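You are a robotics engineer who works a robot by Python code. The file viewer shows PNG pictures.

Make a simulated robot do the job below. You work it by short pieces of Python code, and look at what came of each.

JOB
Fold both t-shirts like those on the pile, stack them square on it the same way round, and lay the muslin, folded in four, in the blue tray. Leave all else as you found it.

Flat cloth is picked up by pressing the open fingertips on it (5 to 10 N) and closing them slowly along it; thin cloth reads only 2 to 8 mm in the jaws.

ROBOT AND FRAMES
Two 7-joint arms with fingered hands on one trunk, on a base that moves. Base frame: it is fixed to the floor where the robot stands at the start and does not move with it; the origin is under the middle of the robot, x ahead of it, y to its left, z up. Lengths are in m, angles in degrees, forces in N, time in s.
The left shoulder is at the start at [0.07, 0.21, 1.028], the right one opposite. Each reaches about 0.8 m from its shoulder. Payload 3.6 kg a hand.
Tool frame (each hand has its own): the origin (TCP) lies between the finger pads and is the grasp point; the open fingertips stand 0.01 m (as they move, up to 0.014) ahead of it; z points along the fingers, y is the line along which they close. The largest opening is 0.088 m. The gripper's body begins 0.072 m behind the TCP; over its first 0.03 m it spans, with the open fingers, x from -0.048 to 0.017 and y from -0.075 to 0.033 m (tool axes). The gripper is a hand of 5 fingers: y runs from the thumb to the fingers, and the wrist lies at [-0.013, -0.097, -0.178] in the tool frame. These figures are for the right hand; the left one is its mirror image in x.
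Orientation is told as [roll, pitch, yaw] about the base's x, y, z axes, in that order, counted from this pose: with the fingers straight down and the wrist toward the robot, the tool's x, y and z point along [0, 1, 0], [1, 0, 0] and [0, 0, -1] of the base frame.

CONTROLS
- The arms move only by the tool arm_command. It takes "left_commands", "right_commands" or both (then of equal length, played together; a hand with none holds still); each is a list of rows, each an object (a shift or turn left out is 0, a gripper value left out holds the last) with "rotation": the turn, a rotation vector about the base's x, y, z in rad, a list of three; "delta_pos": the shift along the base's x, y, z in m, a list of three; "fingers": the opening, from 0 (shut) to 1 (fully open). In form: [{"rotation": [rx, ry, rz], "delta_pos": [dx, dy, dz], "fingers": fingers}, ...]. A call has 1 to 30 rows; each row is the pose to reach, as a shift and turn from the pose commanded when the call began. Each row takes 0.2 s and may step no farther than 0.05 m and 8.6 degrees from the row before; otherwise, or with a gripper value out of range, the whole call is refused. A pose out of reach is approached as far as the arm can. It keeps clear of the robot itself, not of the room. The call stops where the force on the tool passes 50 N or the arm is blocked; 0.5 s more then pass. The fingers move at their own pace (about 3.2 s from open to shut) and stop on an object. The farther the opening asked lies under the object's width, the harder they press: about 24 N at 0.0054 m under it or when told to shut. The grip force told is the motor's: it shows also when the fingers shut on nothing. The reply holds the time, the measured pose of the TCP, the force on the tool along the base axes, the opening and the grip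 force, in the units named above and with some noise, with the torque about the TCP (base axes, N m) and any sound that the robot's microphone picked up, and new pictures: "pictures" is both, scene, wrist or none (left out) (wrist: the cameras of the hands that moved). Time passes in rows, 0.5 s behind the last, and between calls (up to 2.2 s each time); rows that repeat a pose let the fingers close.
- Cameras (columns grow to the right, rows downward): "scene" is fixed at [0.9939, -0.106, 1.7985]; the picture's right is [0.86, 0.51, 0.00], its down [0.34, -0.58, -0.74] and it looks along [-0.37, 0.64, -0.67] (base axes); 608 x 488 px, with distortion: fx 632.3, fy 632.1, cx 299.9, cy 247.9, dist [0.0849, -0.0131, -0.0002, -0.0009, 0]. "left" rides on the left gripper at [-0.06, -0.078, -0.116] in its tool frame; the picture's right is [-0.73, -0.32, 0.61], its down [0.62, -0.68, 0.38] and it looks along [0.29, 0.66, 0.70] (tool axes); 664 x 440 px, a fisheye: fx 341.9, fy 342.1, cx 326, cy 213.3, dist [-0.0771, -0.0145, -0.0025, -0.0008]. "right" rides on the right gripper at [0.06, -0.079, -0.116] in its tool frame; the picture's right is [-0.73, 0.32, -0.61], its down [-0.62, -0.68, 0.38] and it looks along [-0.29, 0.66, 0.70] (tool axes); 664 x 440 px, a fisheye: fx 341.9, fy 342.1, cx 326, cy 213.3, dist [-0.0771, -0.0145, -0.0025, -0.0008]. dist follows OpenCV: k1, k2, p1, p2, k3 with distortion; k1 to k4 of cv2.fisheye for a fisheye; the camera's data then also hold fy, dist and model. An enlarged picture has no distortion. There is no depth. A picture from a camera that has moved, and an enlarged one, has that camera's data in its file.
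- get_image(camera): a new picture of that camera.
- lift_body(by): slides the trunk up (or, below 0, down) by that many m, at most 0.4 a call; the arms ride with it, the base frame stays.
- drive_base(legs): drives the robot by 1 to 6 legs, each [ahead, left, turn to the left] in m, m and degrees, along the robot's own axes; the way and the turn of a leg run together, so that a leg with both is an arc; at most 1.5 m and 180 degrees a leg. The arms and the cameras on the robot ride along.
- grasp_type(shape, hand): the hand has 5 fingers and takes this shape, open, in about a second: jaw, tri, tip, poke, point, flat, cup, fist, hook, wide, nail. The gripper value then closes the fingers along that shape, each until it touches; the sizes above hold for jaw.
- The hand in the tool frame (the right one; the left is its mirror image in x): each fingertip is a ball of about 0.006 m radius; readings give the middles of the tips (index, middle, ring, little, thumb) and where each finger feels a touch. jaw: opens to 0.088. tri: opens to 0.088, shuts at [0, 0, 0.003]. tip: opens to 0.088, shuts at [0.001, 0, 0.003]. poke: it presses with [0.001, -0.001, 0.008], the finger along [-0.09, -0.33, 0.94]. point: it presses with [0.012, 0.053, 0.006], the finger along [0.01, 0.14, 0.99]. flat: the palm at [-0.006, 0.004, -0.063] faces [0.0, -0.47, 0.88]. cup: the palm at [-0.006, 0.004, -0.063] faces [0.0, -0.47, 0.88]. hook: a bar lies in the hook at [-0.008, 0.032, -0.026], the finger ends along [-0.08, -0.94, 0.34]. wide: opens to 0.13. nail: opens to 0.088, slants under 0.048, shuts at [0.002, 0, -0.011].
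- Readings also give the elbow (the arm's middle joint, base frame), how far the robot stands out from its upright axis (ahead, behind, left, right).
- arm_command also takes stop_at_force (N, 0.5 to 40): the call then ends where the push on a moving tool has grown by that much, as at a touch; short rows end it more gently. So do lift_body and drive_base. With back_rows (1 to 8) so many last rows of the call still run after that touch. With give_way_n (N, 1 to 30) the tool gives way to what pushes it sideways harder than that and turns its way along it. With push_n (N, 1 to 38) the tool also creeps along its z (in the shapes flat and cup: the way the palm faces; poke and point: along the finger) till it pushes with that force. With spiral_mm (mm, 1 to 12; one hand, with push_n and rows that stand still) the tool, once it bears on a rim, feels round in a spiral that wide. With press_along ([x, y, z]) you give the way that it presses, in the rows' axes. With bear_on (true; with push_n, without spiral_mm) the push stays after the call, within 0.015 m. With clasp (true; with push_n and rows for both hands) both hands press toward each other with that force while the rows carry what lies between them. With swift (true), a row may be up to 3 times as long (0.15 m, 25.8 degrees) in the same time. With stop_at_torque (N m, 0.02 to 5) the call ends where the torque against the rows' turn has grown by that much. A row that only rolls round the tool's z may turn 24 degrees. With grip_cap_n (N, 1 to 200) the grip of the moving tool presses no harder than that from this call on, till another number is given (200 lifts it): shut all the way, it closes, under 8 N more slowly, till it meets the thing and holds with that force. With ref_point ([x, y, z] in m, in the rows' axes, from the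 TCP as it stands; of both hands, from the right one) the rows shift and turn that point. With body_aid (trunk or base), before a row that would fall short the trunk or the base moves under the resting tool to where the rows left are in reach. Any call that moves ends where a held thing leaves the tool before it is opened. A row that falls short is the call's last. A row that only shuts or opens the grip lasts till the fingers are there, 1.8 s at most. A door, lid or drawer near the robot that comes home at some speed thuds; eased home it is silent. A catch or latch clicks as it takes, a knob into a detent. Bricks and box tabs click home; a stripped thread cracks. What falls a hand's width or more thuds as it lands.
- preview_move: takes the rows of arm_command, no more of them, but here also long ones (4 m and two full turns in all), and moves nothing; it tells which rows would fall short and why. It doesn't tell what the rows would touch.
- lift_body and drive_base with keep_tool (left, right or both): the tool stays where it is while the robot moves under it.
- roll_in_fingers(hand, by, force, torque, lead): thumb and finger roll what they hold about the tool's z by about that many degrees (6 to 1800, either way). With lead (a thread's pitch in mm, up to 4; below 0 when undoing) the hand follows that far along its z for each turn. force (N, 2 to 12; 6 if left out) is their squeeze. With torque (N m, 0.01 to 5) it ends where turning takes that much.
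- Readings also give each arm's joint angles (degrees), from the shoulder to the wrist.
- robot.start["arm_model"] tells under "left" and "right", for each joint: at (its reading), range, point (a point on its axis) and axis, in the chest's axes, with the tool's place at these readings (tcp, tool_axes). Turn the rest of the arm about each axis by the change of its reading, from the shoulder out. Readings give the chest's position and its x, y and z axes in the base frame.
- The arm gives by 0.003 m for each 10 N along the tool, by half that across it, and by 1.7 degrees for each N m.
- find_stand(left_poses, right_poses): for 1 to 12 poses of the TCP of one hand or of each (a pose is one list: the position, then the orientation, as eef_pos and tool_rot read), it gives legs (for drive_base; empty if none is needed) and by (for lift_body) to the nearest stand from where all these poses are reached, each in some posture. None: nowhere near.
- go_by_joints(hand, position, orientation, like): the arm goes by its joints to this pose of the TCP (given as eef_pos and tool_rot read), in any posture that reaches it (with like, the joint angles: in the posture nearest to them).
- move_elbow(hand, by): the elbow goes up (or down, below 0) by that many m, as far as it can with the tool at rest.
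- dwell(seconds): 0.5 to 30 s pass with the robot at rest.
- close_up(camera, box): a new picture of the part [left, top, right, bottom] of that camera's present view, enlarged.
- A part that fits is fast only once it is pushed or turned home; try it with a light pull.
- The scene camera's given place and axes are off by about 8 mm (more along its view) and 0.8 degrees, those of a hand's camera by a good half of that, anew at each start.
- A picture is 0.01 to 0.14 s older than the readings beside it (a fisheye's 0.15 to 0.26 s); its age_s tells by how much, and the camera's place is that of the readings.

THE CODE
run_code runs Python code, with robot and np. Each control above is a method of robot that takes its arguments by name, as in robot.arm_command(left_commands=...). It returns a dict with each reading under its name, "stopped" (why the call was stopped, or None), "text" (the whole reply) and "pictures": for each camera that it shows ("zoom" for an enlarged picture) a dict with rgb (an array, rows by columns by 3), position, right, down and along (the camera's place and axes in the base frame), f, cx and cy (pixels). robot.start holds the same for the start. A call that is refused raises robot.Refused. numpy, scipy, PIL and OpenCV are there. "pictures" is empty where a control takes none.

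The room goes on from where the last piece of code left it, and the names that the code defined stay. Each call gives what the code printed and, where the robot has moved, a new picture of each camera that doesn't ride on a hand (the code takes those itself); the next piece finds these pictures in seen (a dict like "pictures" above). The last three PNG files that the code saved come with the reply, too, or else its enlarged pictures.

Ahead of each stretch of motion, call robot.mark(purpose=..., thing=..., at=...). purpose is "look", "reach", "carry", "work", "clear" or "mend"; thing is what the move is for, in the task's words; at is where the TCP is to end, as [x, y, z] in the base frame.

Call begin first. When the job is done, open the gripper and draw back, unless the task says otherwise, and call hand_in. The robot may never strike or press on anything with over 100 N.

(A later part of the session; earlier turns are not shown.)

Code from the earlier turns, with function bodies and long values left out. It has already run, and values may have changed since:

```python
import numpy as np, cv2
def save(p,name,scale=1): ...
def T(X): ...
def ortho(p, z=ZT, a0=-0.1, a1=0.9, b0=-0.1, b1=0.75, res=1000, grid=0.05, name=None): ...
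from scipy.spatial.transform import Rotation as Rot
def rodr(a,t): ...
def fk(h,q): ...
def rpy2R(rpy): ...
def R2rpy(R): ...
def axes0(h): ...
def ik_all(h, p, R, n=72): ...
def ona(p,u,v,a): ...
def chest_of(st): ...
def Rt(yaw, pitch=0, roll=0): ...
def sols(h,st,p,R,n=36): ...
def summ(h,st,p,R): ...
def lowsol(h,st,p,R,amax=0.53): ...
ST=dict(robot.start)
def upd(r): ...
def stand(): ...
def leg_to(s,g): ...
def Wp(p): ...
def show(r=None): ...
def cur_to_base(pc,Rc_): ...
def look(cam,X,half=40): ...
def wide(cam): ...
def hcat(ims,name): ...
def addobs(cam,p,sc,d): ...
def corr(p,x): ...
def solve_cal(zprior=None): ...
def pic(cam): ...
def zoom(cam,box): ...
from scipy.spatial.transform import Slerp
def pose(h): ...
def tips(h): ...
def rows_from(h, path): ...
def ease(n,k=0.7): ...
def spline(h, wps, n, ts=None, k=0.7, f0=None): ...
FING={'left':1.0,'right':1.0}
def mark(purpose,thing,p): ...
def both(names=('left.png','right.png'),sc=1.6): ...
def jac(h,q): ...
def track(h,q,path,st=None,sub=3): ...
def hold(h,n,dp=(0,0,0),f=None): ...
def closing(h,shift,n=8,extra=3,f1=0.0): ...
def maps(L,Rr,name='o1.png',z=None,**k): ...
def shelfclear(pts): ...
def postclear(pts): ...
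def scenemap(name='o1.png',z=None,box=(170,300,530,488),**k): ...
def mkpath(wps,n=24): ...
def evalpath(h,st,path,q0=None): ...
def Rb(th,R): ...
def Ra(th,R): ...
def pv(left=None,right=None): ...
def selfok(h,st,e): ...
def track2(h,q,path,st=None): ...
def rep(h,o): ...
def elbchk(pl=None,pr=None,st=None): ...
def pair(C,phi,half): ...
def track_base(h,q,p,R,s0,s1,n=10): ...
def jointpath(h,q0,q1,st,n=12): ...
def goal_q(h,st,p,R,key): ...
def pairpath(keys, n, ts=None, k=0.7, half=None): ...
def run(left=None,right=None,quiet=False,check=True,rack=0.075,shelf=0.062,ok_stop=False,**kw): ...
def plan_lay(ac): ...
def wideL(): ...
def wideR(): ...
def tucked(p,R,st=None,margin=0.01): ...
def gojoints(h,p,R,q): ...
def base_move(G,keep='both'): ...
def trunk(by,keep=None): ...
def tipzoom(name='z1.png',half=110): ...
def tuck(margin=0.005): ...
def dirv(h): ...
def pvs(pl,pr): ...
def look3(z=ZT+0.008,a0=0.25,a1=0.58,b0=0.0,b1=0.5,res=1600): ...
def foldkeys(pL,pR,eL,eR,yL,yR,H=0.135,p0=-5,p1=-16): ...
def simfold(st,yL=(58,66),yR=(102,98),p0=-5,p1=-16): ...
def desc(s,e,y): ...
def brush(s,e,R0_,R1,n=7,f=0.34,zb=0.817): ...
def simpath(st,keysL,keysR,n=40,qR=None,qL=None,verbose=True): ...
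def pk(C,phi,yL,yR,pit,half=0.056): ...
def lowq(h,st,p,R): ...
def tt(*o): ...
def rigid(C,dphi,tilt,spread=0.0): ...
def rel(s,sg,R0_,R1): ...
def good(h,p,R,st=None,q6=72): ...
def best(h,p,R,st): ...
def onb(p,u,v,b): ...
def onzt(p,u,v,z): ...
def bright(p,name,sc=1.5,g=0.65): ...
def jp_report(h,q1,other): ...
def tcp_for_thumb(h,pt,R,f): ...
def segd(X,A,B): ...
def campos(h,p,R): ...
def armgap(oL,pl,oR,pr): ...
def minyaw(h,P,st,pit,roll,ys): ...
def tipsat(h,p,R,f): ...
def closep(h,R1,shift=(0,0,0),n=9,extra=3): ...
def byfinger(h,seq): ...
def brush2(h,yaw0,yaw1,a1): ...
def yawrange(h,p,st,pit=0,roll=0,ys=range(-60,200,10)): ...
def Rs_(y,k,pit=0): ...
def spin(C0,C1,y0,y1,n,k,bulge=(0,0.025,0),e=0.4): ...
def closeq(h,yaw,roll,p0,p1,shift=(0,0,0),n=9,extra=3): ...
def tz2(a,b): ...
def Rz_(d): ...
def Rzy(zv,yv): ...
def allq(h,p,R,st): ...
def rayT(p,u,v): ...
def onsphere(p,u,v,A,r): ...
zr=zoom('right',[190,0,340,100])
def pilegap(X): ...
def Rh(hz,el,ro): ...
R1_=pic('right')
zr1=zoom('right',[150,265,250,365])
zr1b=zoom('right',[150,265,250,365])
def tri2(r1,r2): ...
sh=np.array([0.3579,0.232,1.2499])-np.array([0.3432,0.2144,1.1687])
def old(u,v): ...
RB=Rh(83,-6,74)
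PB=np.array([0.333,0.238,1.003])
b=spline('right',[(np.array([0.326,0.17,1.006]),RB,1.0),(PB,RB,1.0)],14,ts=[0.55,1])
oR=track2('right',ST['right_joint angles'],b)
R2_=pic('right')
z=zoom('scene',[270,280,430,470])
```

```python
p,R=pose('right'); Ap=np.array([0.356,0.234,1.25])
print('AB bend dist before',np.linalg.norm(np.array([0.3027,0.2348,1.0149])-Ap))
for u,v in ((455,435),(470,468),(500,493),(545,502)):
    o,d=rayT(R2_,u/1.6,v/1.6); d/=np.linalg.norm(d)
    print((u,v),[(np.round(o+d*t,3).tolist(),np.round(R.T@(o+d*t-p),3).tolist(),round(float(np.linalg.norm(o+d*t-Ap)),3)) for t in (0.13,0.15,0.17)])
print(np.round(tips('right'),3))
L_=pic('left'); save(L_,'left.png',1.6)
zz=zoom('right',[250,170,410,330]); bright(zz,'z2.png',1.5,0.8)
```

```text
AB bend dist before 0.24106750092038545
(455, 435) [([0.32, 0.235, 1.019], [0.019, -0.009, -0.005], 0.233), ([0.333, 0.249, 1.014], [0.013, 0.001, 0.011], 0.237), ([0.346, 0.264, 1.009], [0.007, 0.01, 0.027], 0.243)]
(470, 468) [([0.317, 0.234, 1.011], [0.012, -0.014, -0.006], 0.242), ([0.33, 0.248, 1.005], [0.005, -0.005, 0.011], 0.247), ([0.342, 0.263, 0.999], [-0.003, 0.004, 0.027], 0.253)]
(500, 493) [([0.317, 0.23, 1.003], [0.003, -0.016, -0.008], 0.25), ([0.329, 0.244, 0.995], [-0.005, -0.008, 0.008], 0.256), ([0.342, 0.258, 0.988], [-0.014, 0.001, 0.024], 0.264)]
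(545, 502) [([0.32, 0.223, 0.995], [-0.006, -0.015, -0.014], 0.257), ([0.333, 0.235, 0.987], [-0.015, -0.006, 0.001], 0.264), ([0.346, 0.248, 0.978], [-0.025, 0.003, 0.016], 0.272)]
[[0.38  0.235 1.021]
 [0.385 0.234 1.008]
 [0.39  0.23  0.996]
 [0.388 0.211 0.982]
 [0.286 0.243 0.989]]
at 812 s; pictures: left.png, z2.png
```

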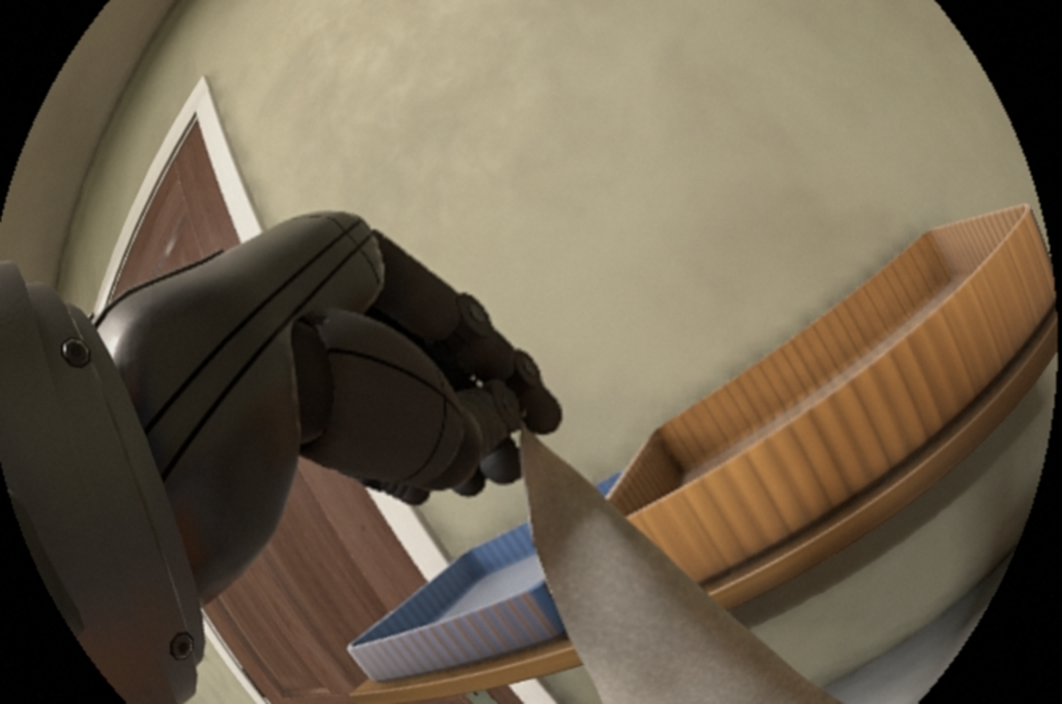

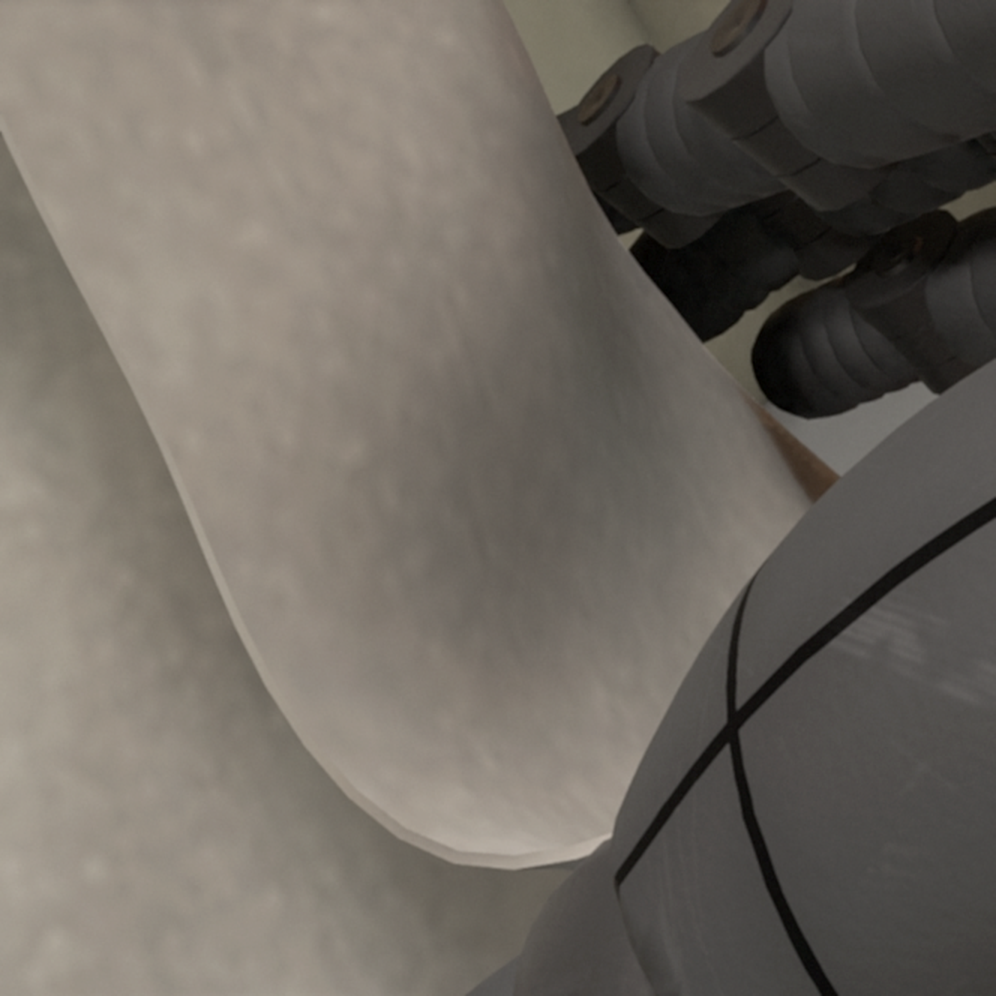

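```python
RB2=Rh(84,-6,63)
b=spline('right',[(np.array([0.346,0.247,1.005]),RB2,0.42)],11,k=0.4)+[(np.array([0.346,0.247,1.005]),RB2,0.42)]
oR=track2('right',ST['right_joint angles'],b); rep('right',oR); print(np.round(tipsat('right',b[-1][0],RB2,0.42),3),pvs(None,b))
assert not any(x[3] for x in oR[1:])
mark('work','muslin',b[-1][0])
r=run(right=b,allow_flags=True)
R3_=pic('right'); save(R3_,'right.png',1.6)
zz=zoom('right',[250,170,410,330]); bright(zz,'z2.png',1.5,0.8)
```

```text
right shelf 0.248 rack 0.251 q6 -66 q4 45..49 flags [] end [ 36  -6 -28  45 -95 -64 171] [ 0.35 -0.19  1.05]
[[0.366 0.249 1.02 ]
 [0.372 0.248 1.008]
 [0.378 0.243 0.996]
 [0.324 0.249 0.994]] right hand would fall short: row 2, 3, 4, 5, 6, 7 (row 2: joint 7 at its end (1 is at the shoulder); short by 0.003 m and 1.0 degrees; another posture of the arm reaches 
PREVIEW: right hand would fall short: row 2, 3, 4, 5, 6, 7 (row 2: joint 7 at its end (1 is at the shoulder); short by 0.003 m and 1.0 degrees; another posture of the arm reaches the last pose; with body_aid the robot looks for a place from which the rows are in reach)
right fingertips at the last pose, as now bent (base frame): [[0.804, 0.493, 1.031], [0.811, 0.495, 1.019], [0.819, 0.492, 1.007], [0.826, 0.475, 0.995], [0.72, 0.473, 0.982]]
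Traceback (most recent call last):
  File "code359", line 7, in <module>
    r=run(right=b,allow_flags=True)
  File "code62", line 18, in run
    print('PREVIEW:',t[:600]); raise RuntimeError('preview')
                               ^^^^^^^^^^^^^^^^^^^^^^^^^^^^^
RuntimeError: preview
at 812 s; pictures: scene
```

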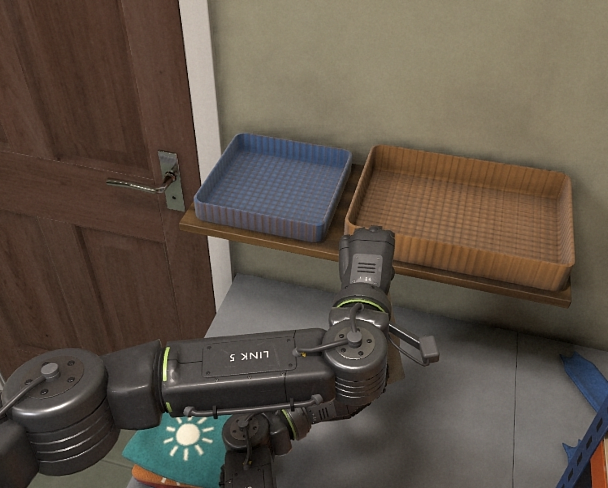

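```python
p,R=pose('right')
for hz,el,ro in ((84,-6,52),(86,-10,55),(88,-12,58),(84,-14,55)):
    RB2=Rh(hz,el,ro); Pm=np.array([0.346,0.247,1.004]); S=Slerp([0,1],Rot.from_matrix([R,RB2]))
    b=[(p+(Pm-p)*(i/11),S(min(1,i/7)).as_matrix(),1.0-0.58*i/11) for i in range(1,12)]; b.append(b[-1])
    oR=track2('right',ST['right_joint angles'],b); print(hz,el,ro,[int(x[0][6]) for x in oR],np.round(RB2[:,1],2),pvs(None,b)[:100])
```

```text
84 -6 52 [171, 171, 170, 170, 169, 168, 168, 168, 168, 168, 169, 169] [ 0.79 -0.02  0.61] right hand would fall short: row 1 (row 1: joint 7 at its end (1 is at the shoulder); short by 0.003
86 -10 55 [170, 169, 167, 165, 164, 162, 161, 161, 161, 161, 161, 161] [0.82 0.04 0.56] every row is in reach
88 -12 58 [170, 168, 166, 163, 161, 159, 157, 157, 158, 158, 158, 158] [0.85 0.08 0.52] every row is in reach
84 -14 55 [169, 166, 164, 161, 159, 156, 153, 153, 153, 154, 154, 154] [0.83 0.05 0.56] every row is in reach
at 812 s; pictures: scene
```

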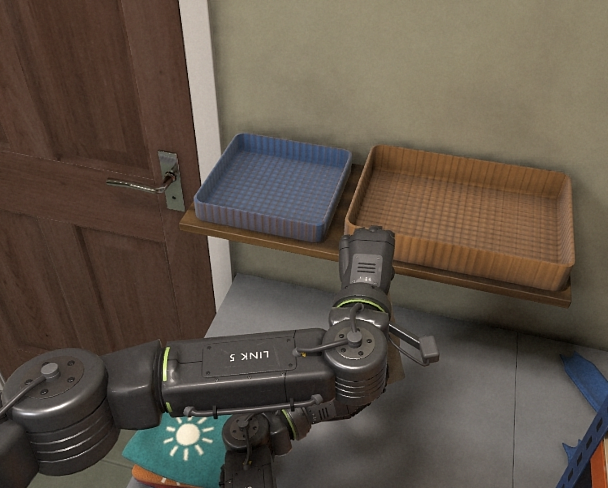

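```python
for hz,el,ro in ((81,-12,70),(83,-12,64),(86,-10,55)):
    RB2=Rh(hz,el,ro); Pm=np.array([0.346,0.247,1.003]); S=Slerp([0,1],Rot.from_matrix([R,RB2]))
    b=[(p+(Pm-p)*(i/11),S(min(1,i/6)).as_matrix(),1.0-0.58*i/11) for i in range(1,12)]; b.append(b[-1])
    t=pvs(None,b); print(hz,el,ro,t[:80])
    if t.startswith('every'): break
r=run(right=b,allow_flags=True)
R3_=pic('right'); save(R3_,'right.png',1.6)
zz=zoom('right',[250,170,410,330]); bright(zz,'z2.png',1.5,0.8)
```

```text
81 -12 70 every row is in reach
stopped: None t 815.5
left [0.3582 0.2321 1.2499] [ -8.2 -56.2 102.3] F [-2.5  2.7 -1.9] w 0.0 g 24.0 elb [ 0.1  -0.1   1.25] q [ 84 -18 -82  51 -14 -76  91]
right [0.3448 0.2482 1.0028] [ 77.7 -19.3  -4.6] F [ 1.  -2.7  1.5] w 0.036 g 0.0 elb [ 0.36 -0.18  1.06] q [ 41  -3 -42  47 -70 -74 167]
stand [ 0.169 -0.45  87.9    1.28 ] out [0.72, 0.27, 0.28, 0.27]
at 816 s; pictures: scene, right.png, z2.png
```

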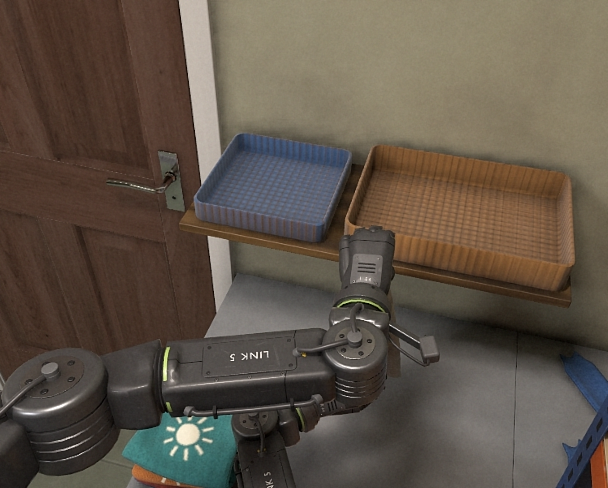

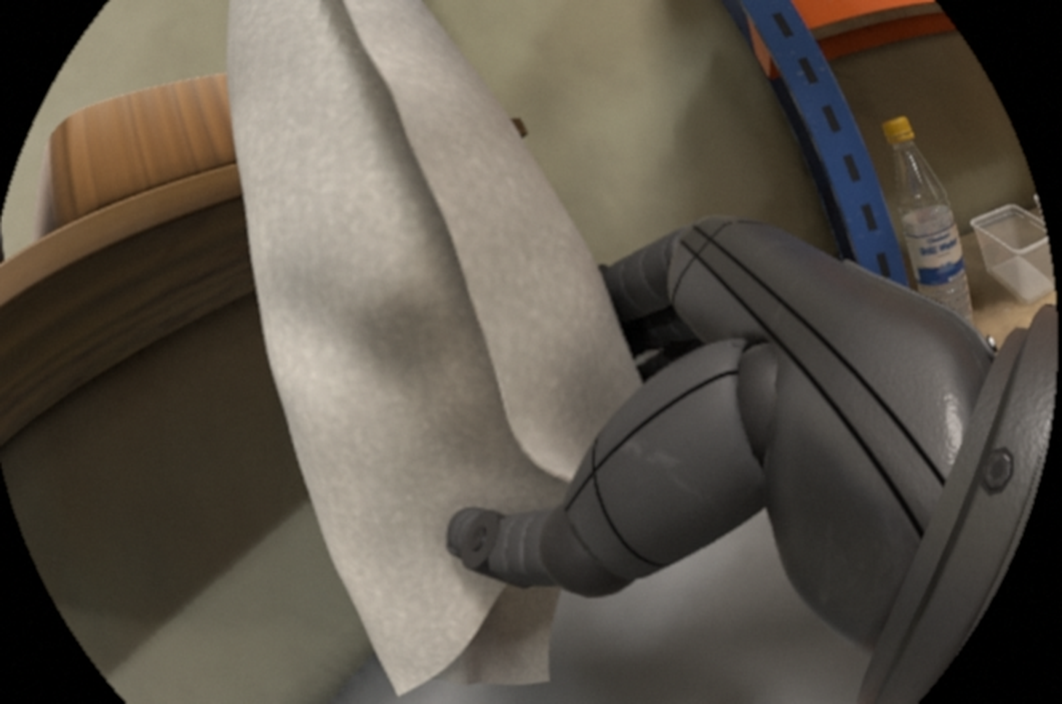

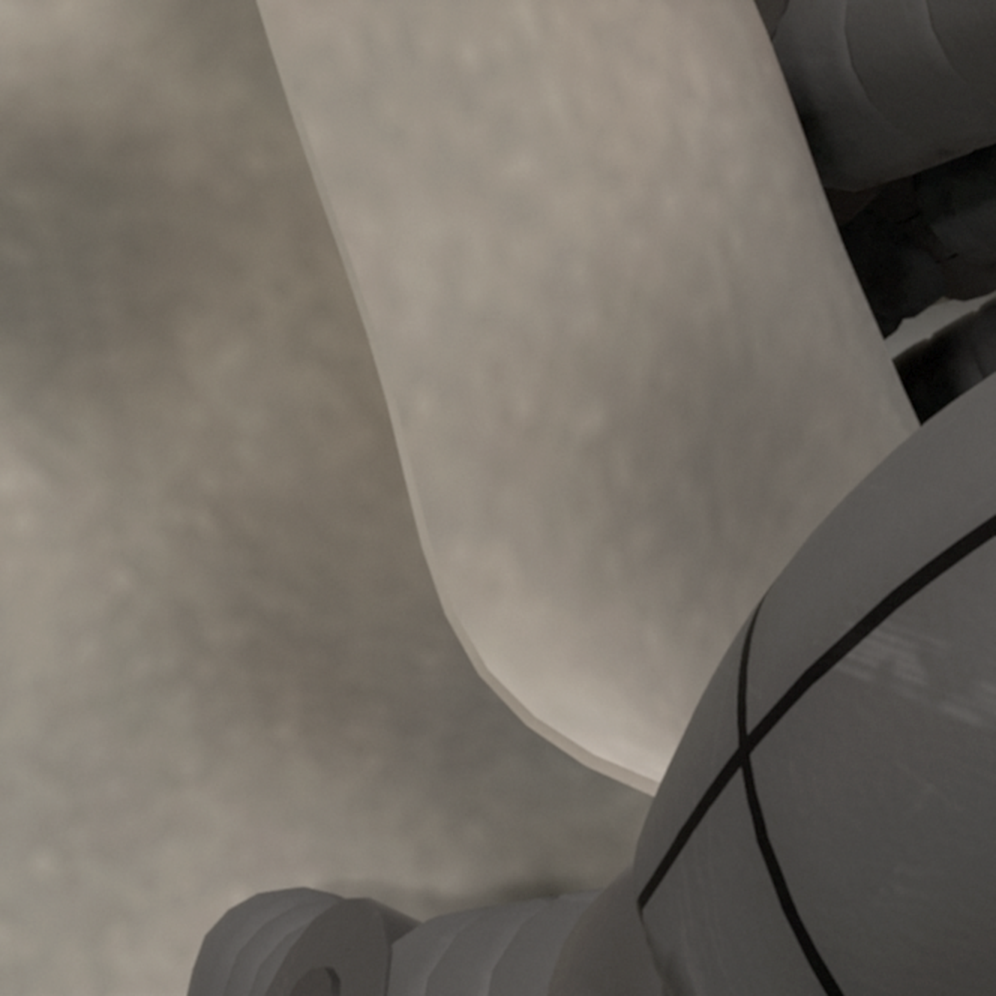

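```python
p,R=pose('right')
b=closing('right',-0.006*R[:,2]+np.array([0,0,-0.001]),n=8,extra=3)
r=run(right=b,allow_flags=True,grip_cap_n=12)
print(np.round(tips('right'),3))
R3_=pic('right'); save(R3_,'right.png',1.6)
zz=zoom('right',[250,170,410,330]); bright(zz,'z2.png',1.5,0.8)
```

```text
stopped: None t 819.2
left [0.3583 0.2321 1.2499] [ -8.2 -56.2 102.3] F [-2.1  2.6 -2.2] w 0.0 g 24.0 elb [ 0.1  -0.1   1.25] q [ 84 -18 -82  51 -14 -76  91]
right [0.3437 0.2422 1.0032] [ 77.8 -19.3  -4.6] F [ 1.1 -2.1  0.8] w 0.0046 g 11.9 elb [ 0.37 -0.18  1.06] q [ 40  -1 -45  50 -68 -75 166]
stand [ 0.169 -0.45  87.9    1.28 ] out [0.72, 0.27, 0.28, 0.28]
[[0.351 0.245 1.011]
 [0.355 0.242 0.995]
 [0.354 0.237 0.983]
 [0.357 0.224 0.974]
 [0.341 0.244 1.004]]
at 819 s; pictures: scene, right.png, z2.png
```

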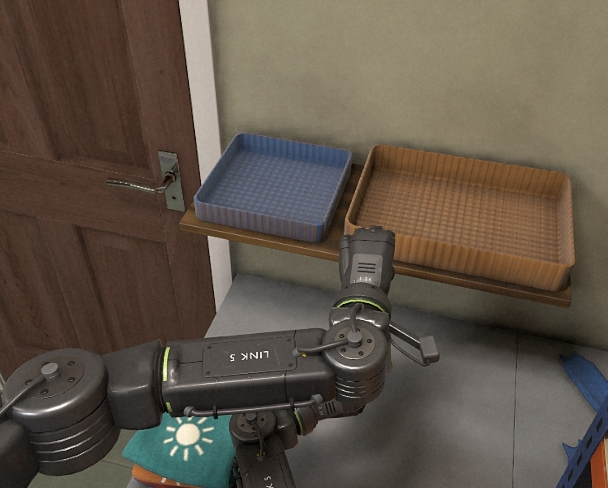

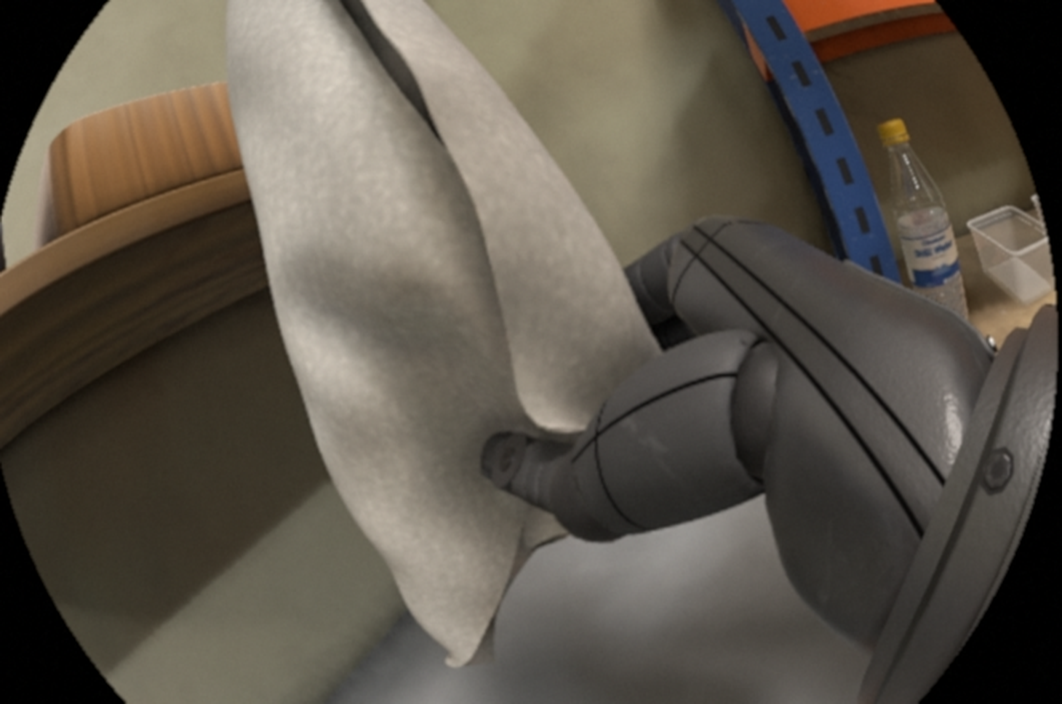

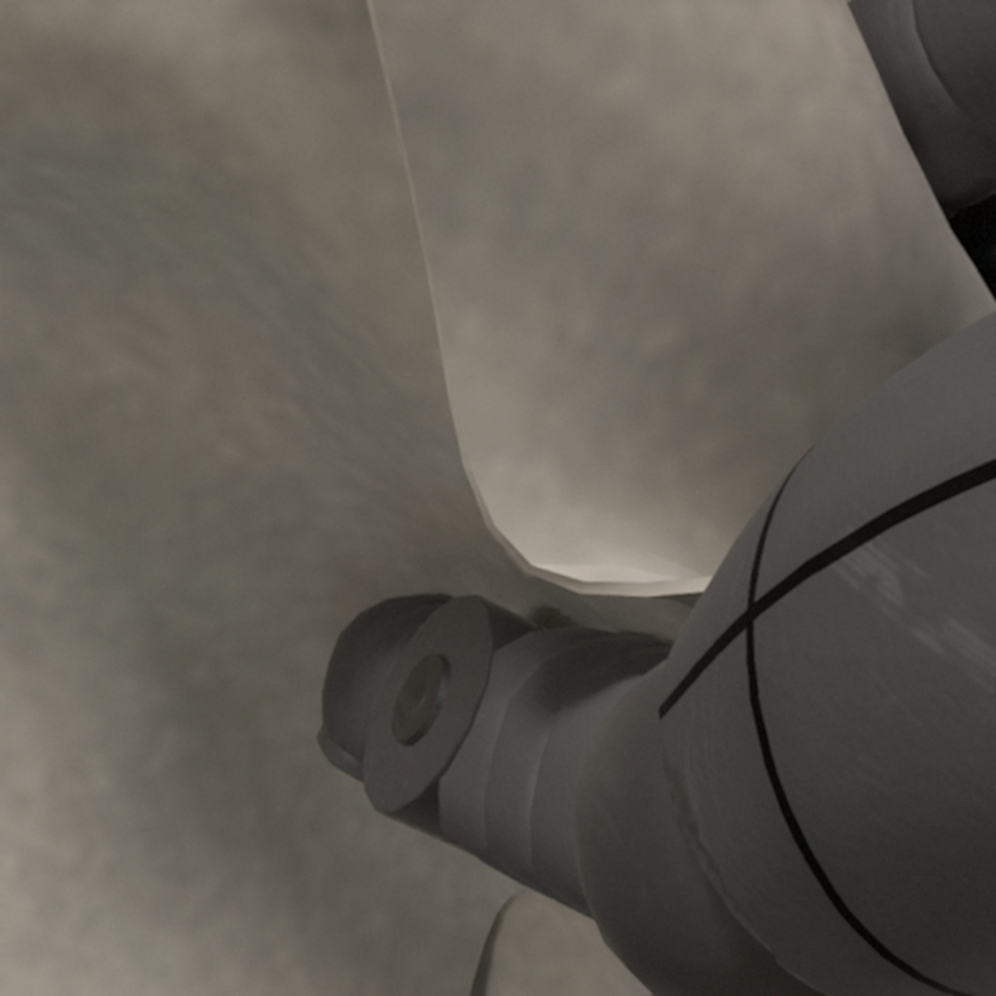

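```python
p,R=pose('right')
b=spline('right',[(p+np.array([0.008,-0.035,0.004]),None,None)],7)
mark('carry','muslin',b[-1][0])
r=run(right=b,allow_flags=True)
R3_=pic('right'); save(R3_,'right.png',1.6)
zz=zoom('right',[250,200,400,350]); bright(zz,'z2.png',1.5,0.7)
L_=pic('left'); save(L_,'left.png',1.6)
```

```text
stopped: None t 821.2
left [0.3582 0.2319 1.25  ] [ -8.2 -56.2 102.3] F [-2.9  2.7 -2.1] w 0.0 g 23.8 elb [ 0.1  -0.1   1.25] q [ 84 -18 -82  51 -14 -76  91]
right [0.352  0.2074 1.0072] [ 77.5 -19.3  -4.5] F [ 1.  -2.8  1.3] w 0.0046 g 11.9 elb [ 0.37 -0.22  1.03] q [ 30  -1 -35  66 -76 -73 157]
stand [ 0.169 -0.45  87.9    1.28 ] out [0.71, 0.27, 0.28, 0.27]
at 821 s; pictures: scene, right.png, z2.png, left.png
```

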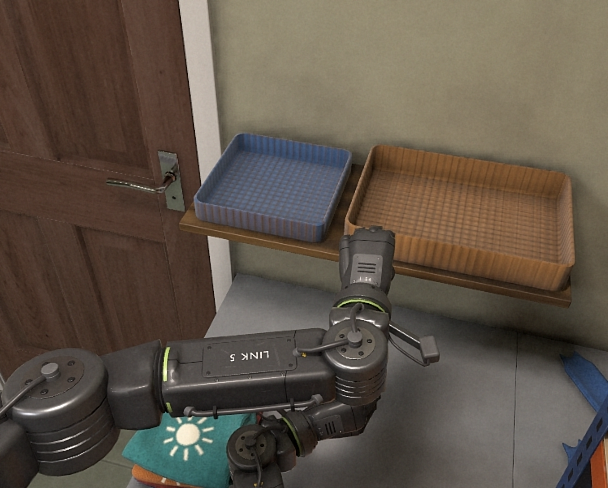

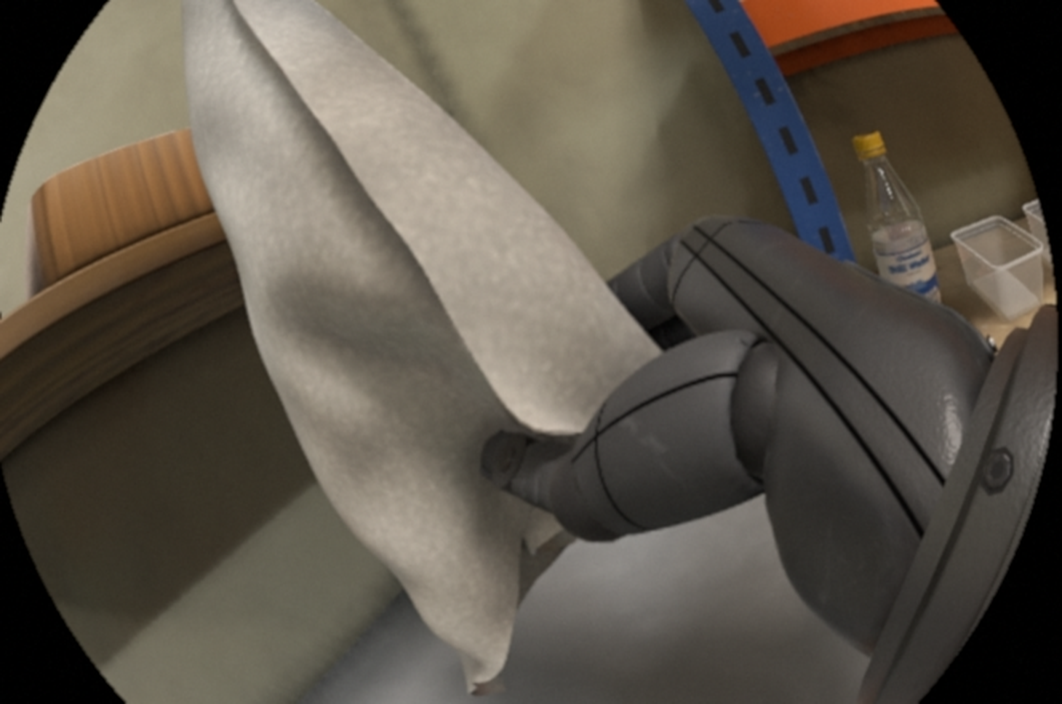

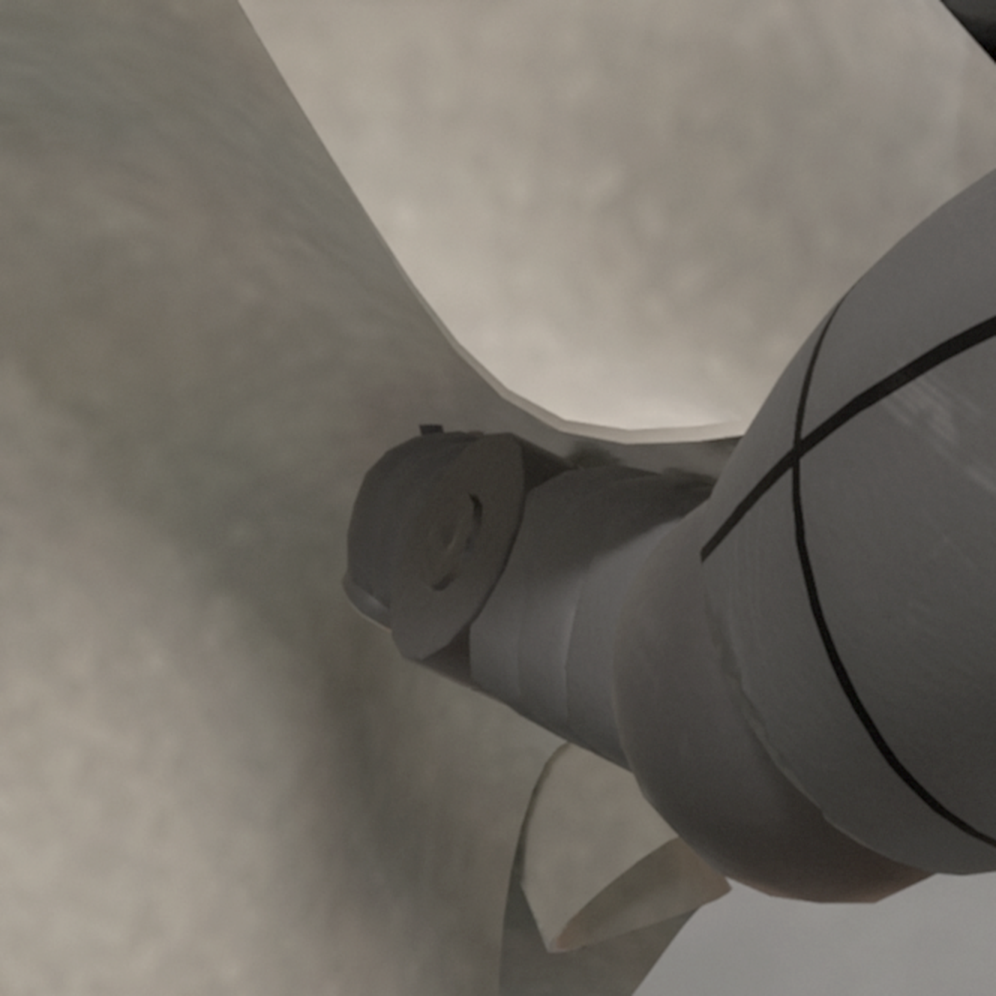

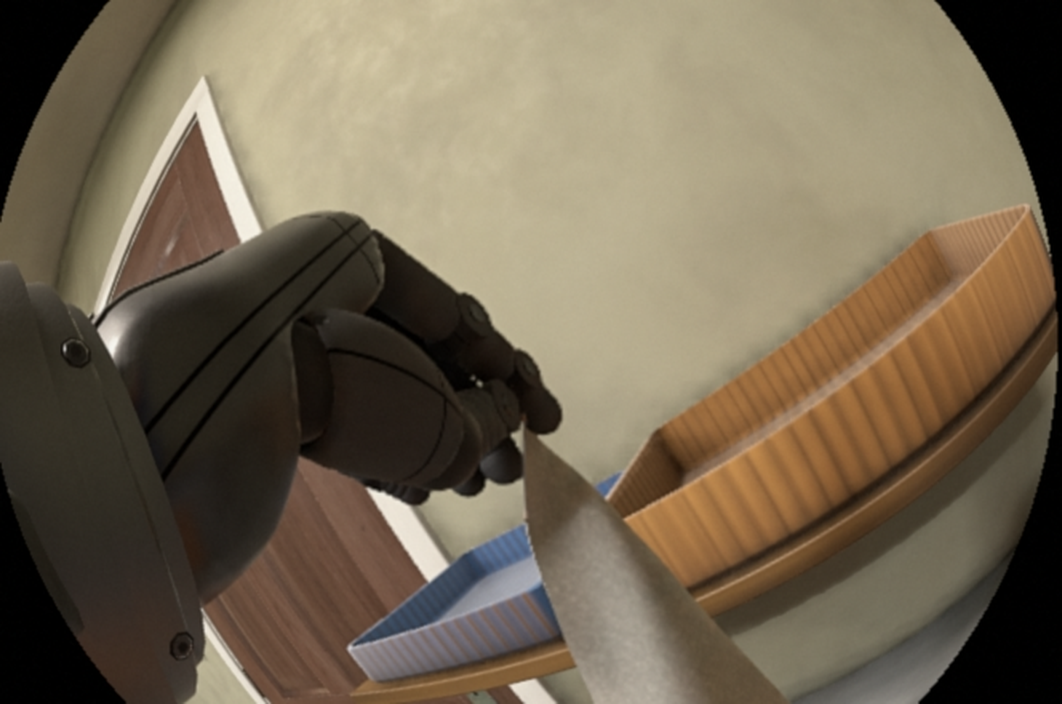

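```python
RB3=Rh(80,-11,62)
mark('mend','muslin',np.array([0.324,0.226,1.001]))
b=spline('right',[(np.array([0.346,0.222,1.004]),None,0.25),(np.array([0.324,0.224,1.001]),RB3,0.62)],12,ts=[0.45,1],k=0.4); b+= [b[-1]]*3
r=run(right=b,allow_flags=True)
R3_=pic('right'); save(R3_,'right.png',1.6)
zz=zoom('right',[230,190,390,350]); bright(zz,'z2.png',1.5,0.7)
```

```text
stopped: None t 824.3
left [0.3582 0.232  1.25  ] [ -8.2 -56.2 102.3] F [-2.4  2.6 -2.1] w 0.0 g 24.5 elb [ 0.1  -0.1   1.25] q [ 84 -18 -82  51 -14 -76  91]
right [0.324  0.2237 1.0004] [ 77.7 -27.6  -4.4] F [ 1.2 -2.3  0.4] w 0.0554 g 0.0 elb [ 0.37 -0.19  1.05] q [ 39  -1 -50  51 -71 -80 162]
stand [ 0.169 -0.45  87.9    1.28 ] out [0.71, 0.27, 0.28, 0.28]
at 825 s; pictures: scene, right.png, z2.png
```

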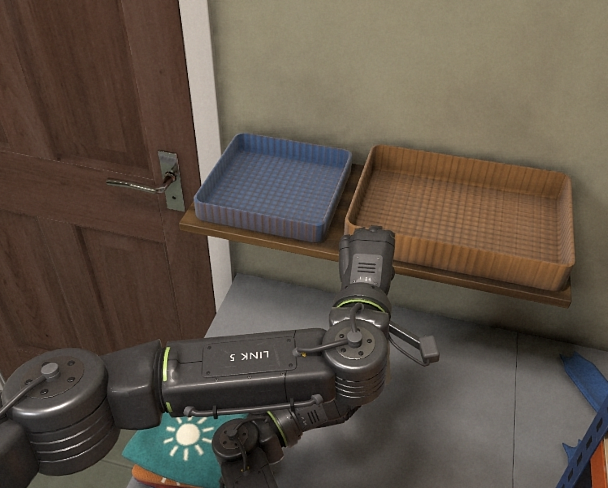

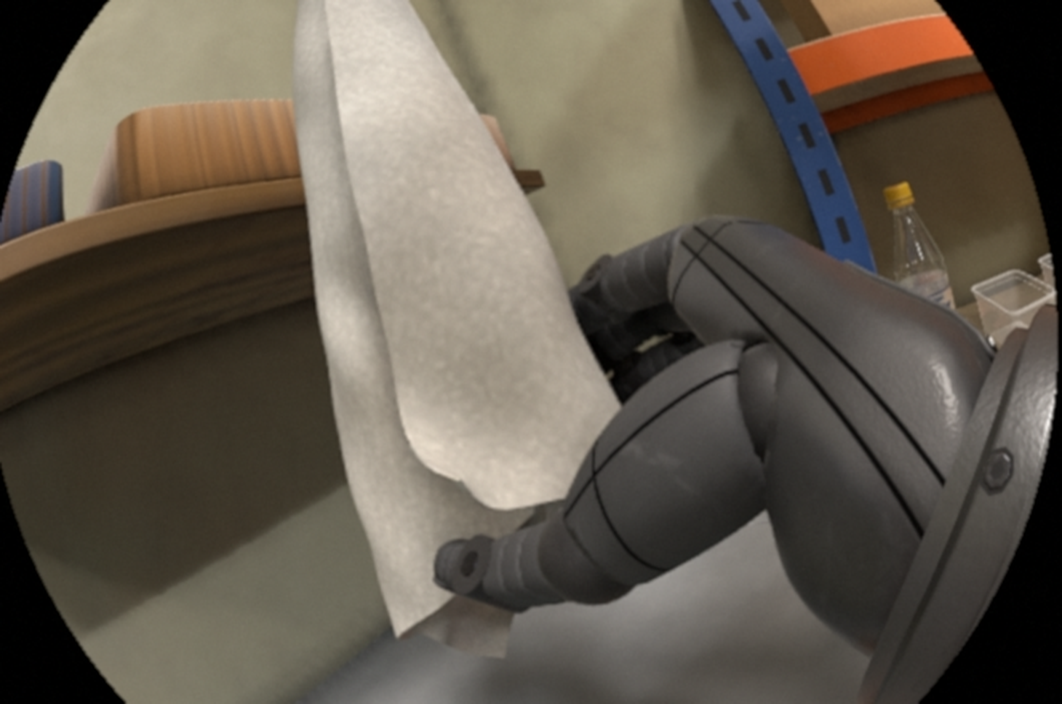

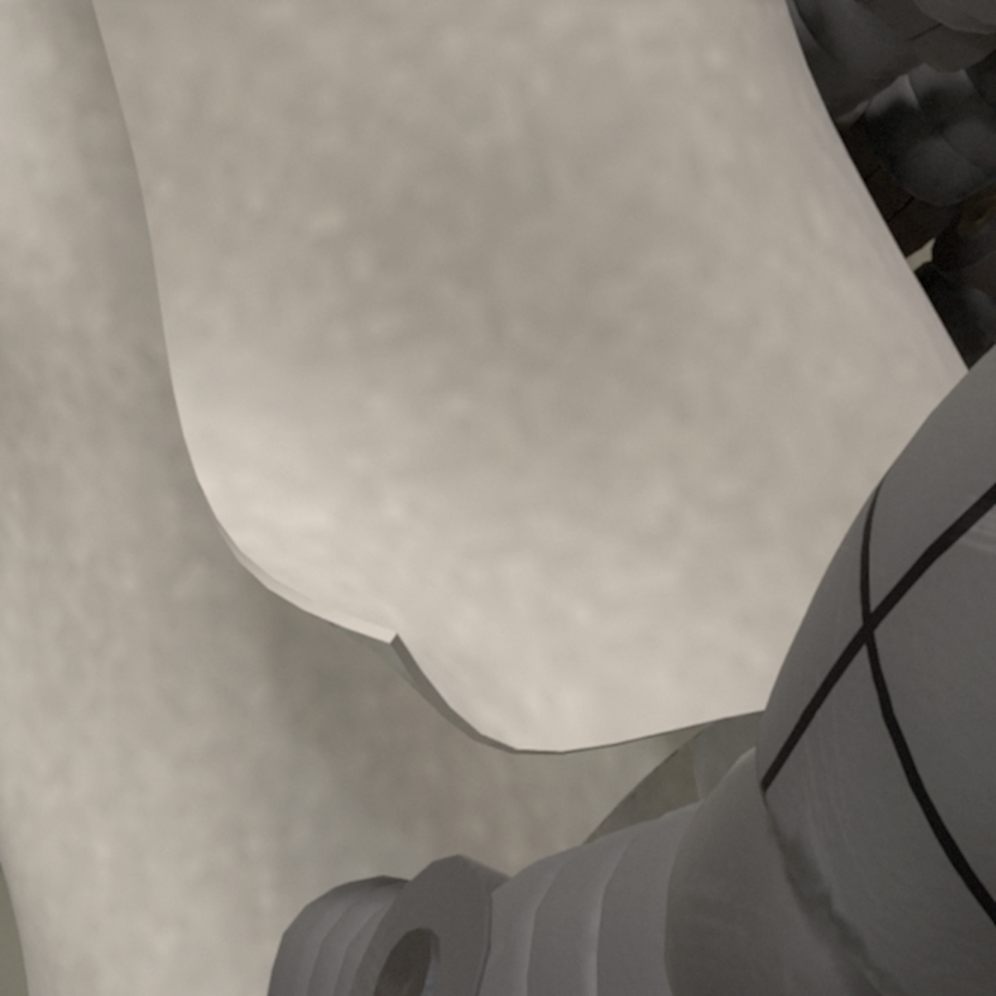

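```python
p,R=pose('right')
for n,(u,v),d0 in (('tip',(395,637),np.linalg.norm(np.array([0.3038,0.2199,1.0042])-Ap)),('BC',(530,750),np.linalg.norm(np.array([0.3128,0.2235,0.9933])-Ap)),('AB',(195,480),0.241)):
    o,d=rayT(zz,u/1.5,v/1.5); d/=np.linalg.norm(d)
    print(n,round(d0,3),[(np.round(o+d*t,3).tolist(),np.round(R.T@(o+d*t-p),3).tolist(),round(float(np.linalg.norm(o+d*t-Ap)),3)) for t in (0.12,0.135,0.15)])
print(np.round(tips('right'),3))
```

```text
tip 0.252 [([0.297, 0.217, 1.006], [0.015, -0.021, -0.012], 0.252), ([0.307, 0.227, 1.002], [0.009, -0.015, 0.0], 0.253), ([0.317, 0.237, 0.998], [0.004, -0.008, 0.013], 0.255)]
BC 0.261 [([0.298, 0.211, 0.997], [0.005, -0.024, -0.016], 0.26), ([0.308, 0.221, 0.992], [-0.001, -0.018, -0.004], 0.263), ([0.319, 0.231, 0.987], [-0.008, -0.011, 0.008], 0.266)]
AB 0.241 [([0.293, 0.224, 1.019], [0.029, -0.018, -0.008], 0.24), ([0.303, 0.235, 1.016], [0.026, -0.012, 0.004], 0.239), ([0.313, 0.246, 1.014], [0.022, -0.005, 0.017], 0.24)]
[[0.352 0.226 1.019]
 [0.358 0.223 1.007]
 [0.363 0.215 0.996]
 [0.369 0.203 0.987]
 [0.294 0.229 0.985]]
at 825 s; pictures: none, as the robot has not moved
```

```python
RB4=Rh(86,-12,68); P4=np.array([0.309,0.228,1.004]); S=Slerp([0,1],Rot.from_matrix([R,RB4]))
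b=[(p+(P4-p)*e,S(min(1,i/4)).as_matrix(),0.62-(0.62-0.30)*max(0,(i-2)/6)) for i,e in zip(range(1,9),ease(8,0.5))]; b+=[b[-1]]
print(pvs(None,b))
mark('mend','muslin',P4)
r=run(right=b,allow_flags=True)
R4_=pic('right'); save(R4_,'right.png',1.6)
zz=zoom('right',[230,190,390,350]); bright(zz,'z2.png',1.5,0.7)
```

```text
every row is in reach
stopped: None t 826.9
left [0.3582 0.232  1.2499] [ -8.2 -56.2 102.3] F [-2.   2.6 -1.8] w 0.0 g 24.5 elb [ 0.1  -0.1   1.25] q [ 84 -18 -82  51 -14 -76  91]
right [0.3088 0.2279 1.0049] [ 77.2 -21.4   0.7] F [ 1.6 -2.5  0.5] w 0.0179 g 1.3 elb [ 0.36 -0.2   1.04] q [ 36  -2 -44  57 -72 -73 161]
stand [ 0.169 -0.45  87.9    1.28 ] out [0.71, 0.27, 0.28, 0.28]
at 828 s; pictures: scene, right.png, z2.png
```

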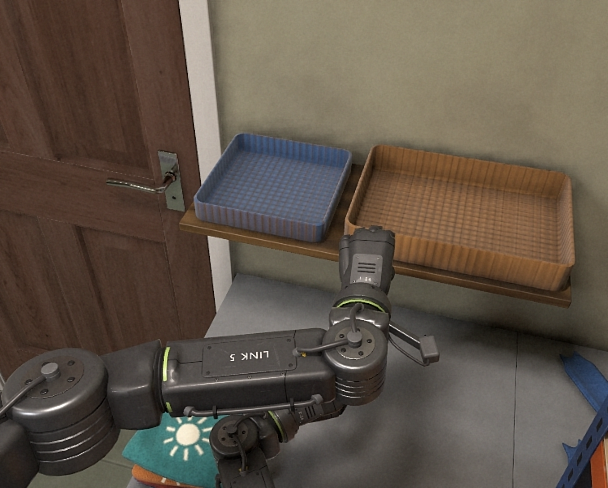

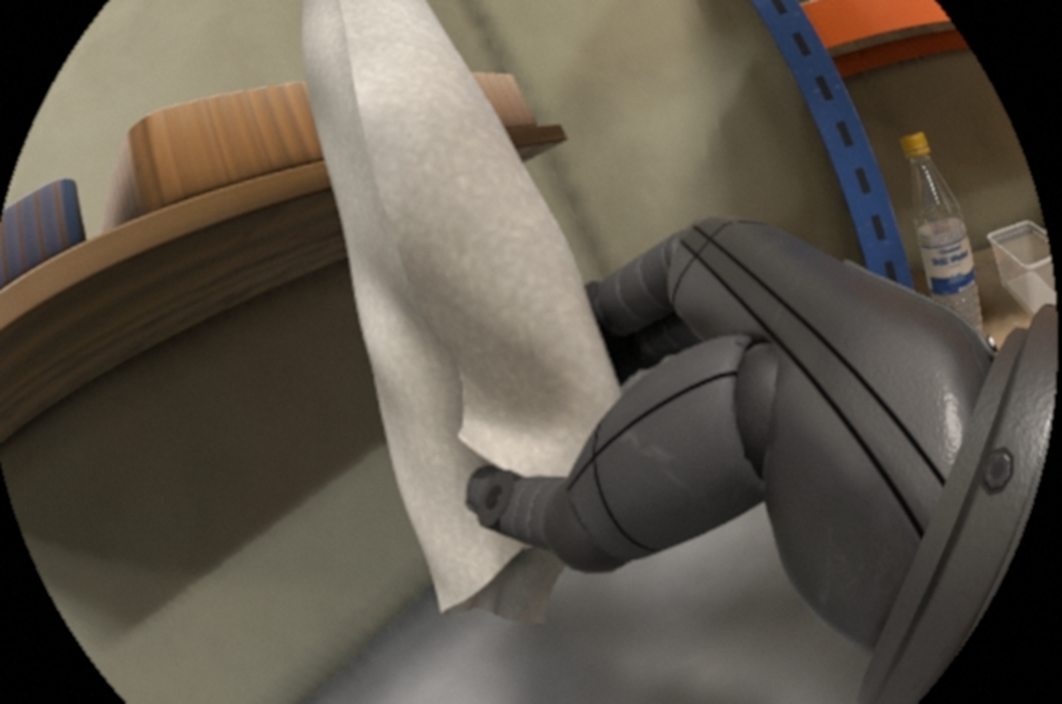

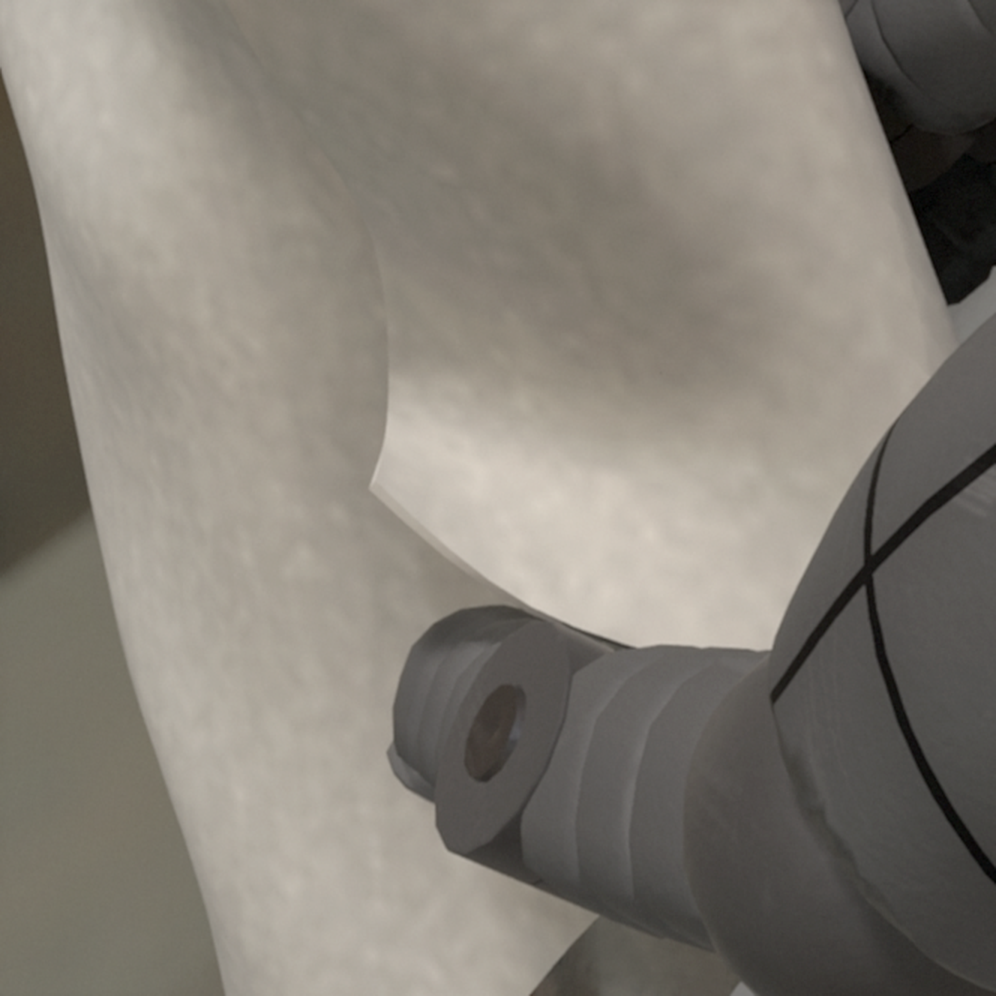

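```python
p,R=pose('right'); FING['right']=0.22
b=closing('right',-0.005*R[:,2]+np.array([-0.002,0,0.001]),n=6,extra=3)
r=run(right=b,allow_flags=True,grip_cap_n=12)
print(np.round(tips('right'),3))
R4_=pic('right'); save(R4_,'right.png',1.6)
zz=zoom('right',[230,190,390,350]); bright(zz,'z2.png',1.5,0.7)
```

```text
stopped: None t 830.4
left [0.3581 0.232  1.2499] [ -8.2 -56.2 102.3] F [-2.2  2.5 -1.6] w 0.0 g 24.0 elb [ 0.1  -0.1   1.25] q [ 84 -18 -82  51 -14 -76  91]
right [0.3065 0.2233 1.006 ] [ 77.2 -21.4   0.6] F [ 1.3 -2.3  0.4] w 0.0053 g 12.8 elb [ 0.37 -0.2   1.04] q [ 35  -2 -44  59 -72 -74 160]
stand [ 0.169 -0.45  87.9    1.28 ] out [0.71, 0.27, 0.28, 0.28]
[[0.312 0.228 1.013]
 [0.318 0.224 1.   ]
 [0.318 0.218 0.986]
 [0.324 0.206 0.977]
 [0.302 0.224 1.004]]
at 831 s; pictures: scene, right.png, z2.png
```

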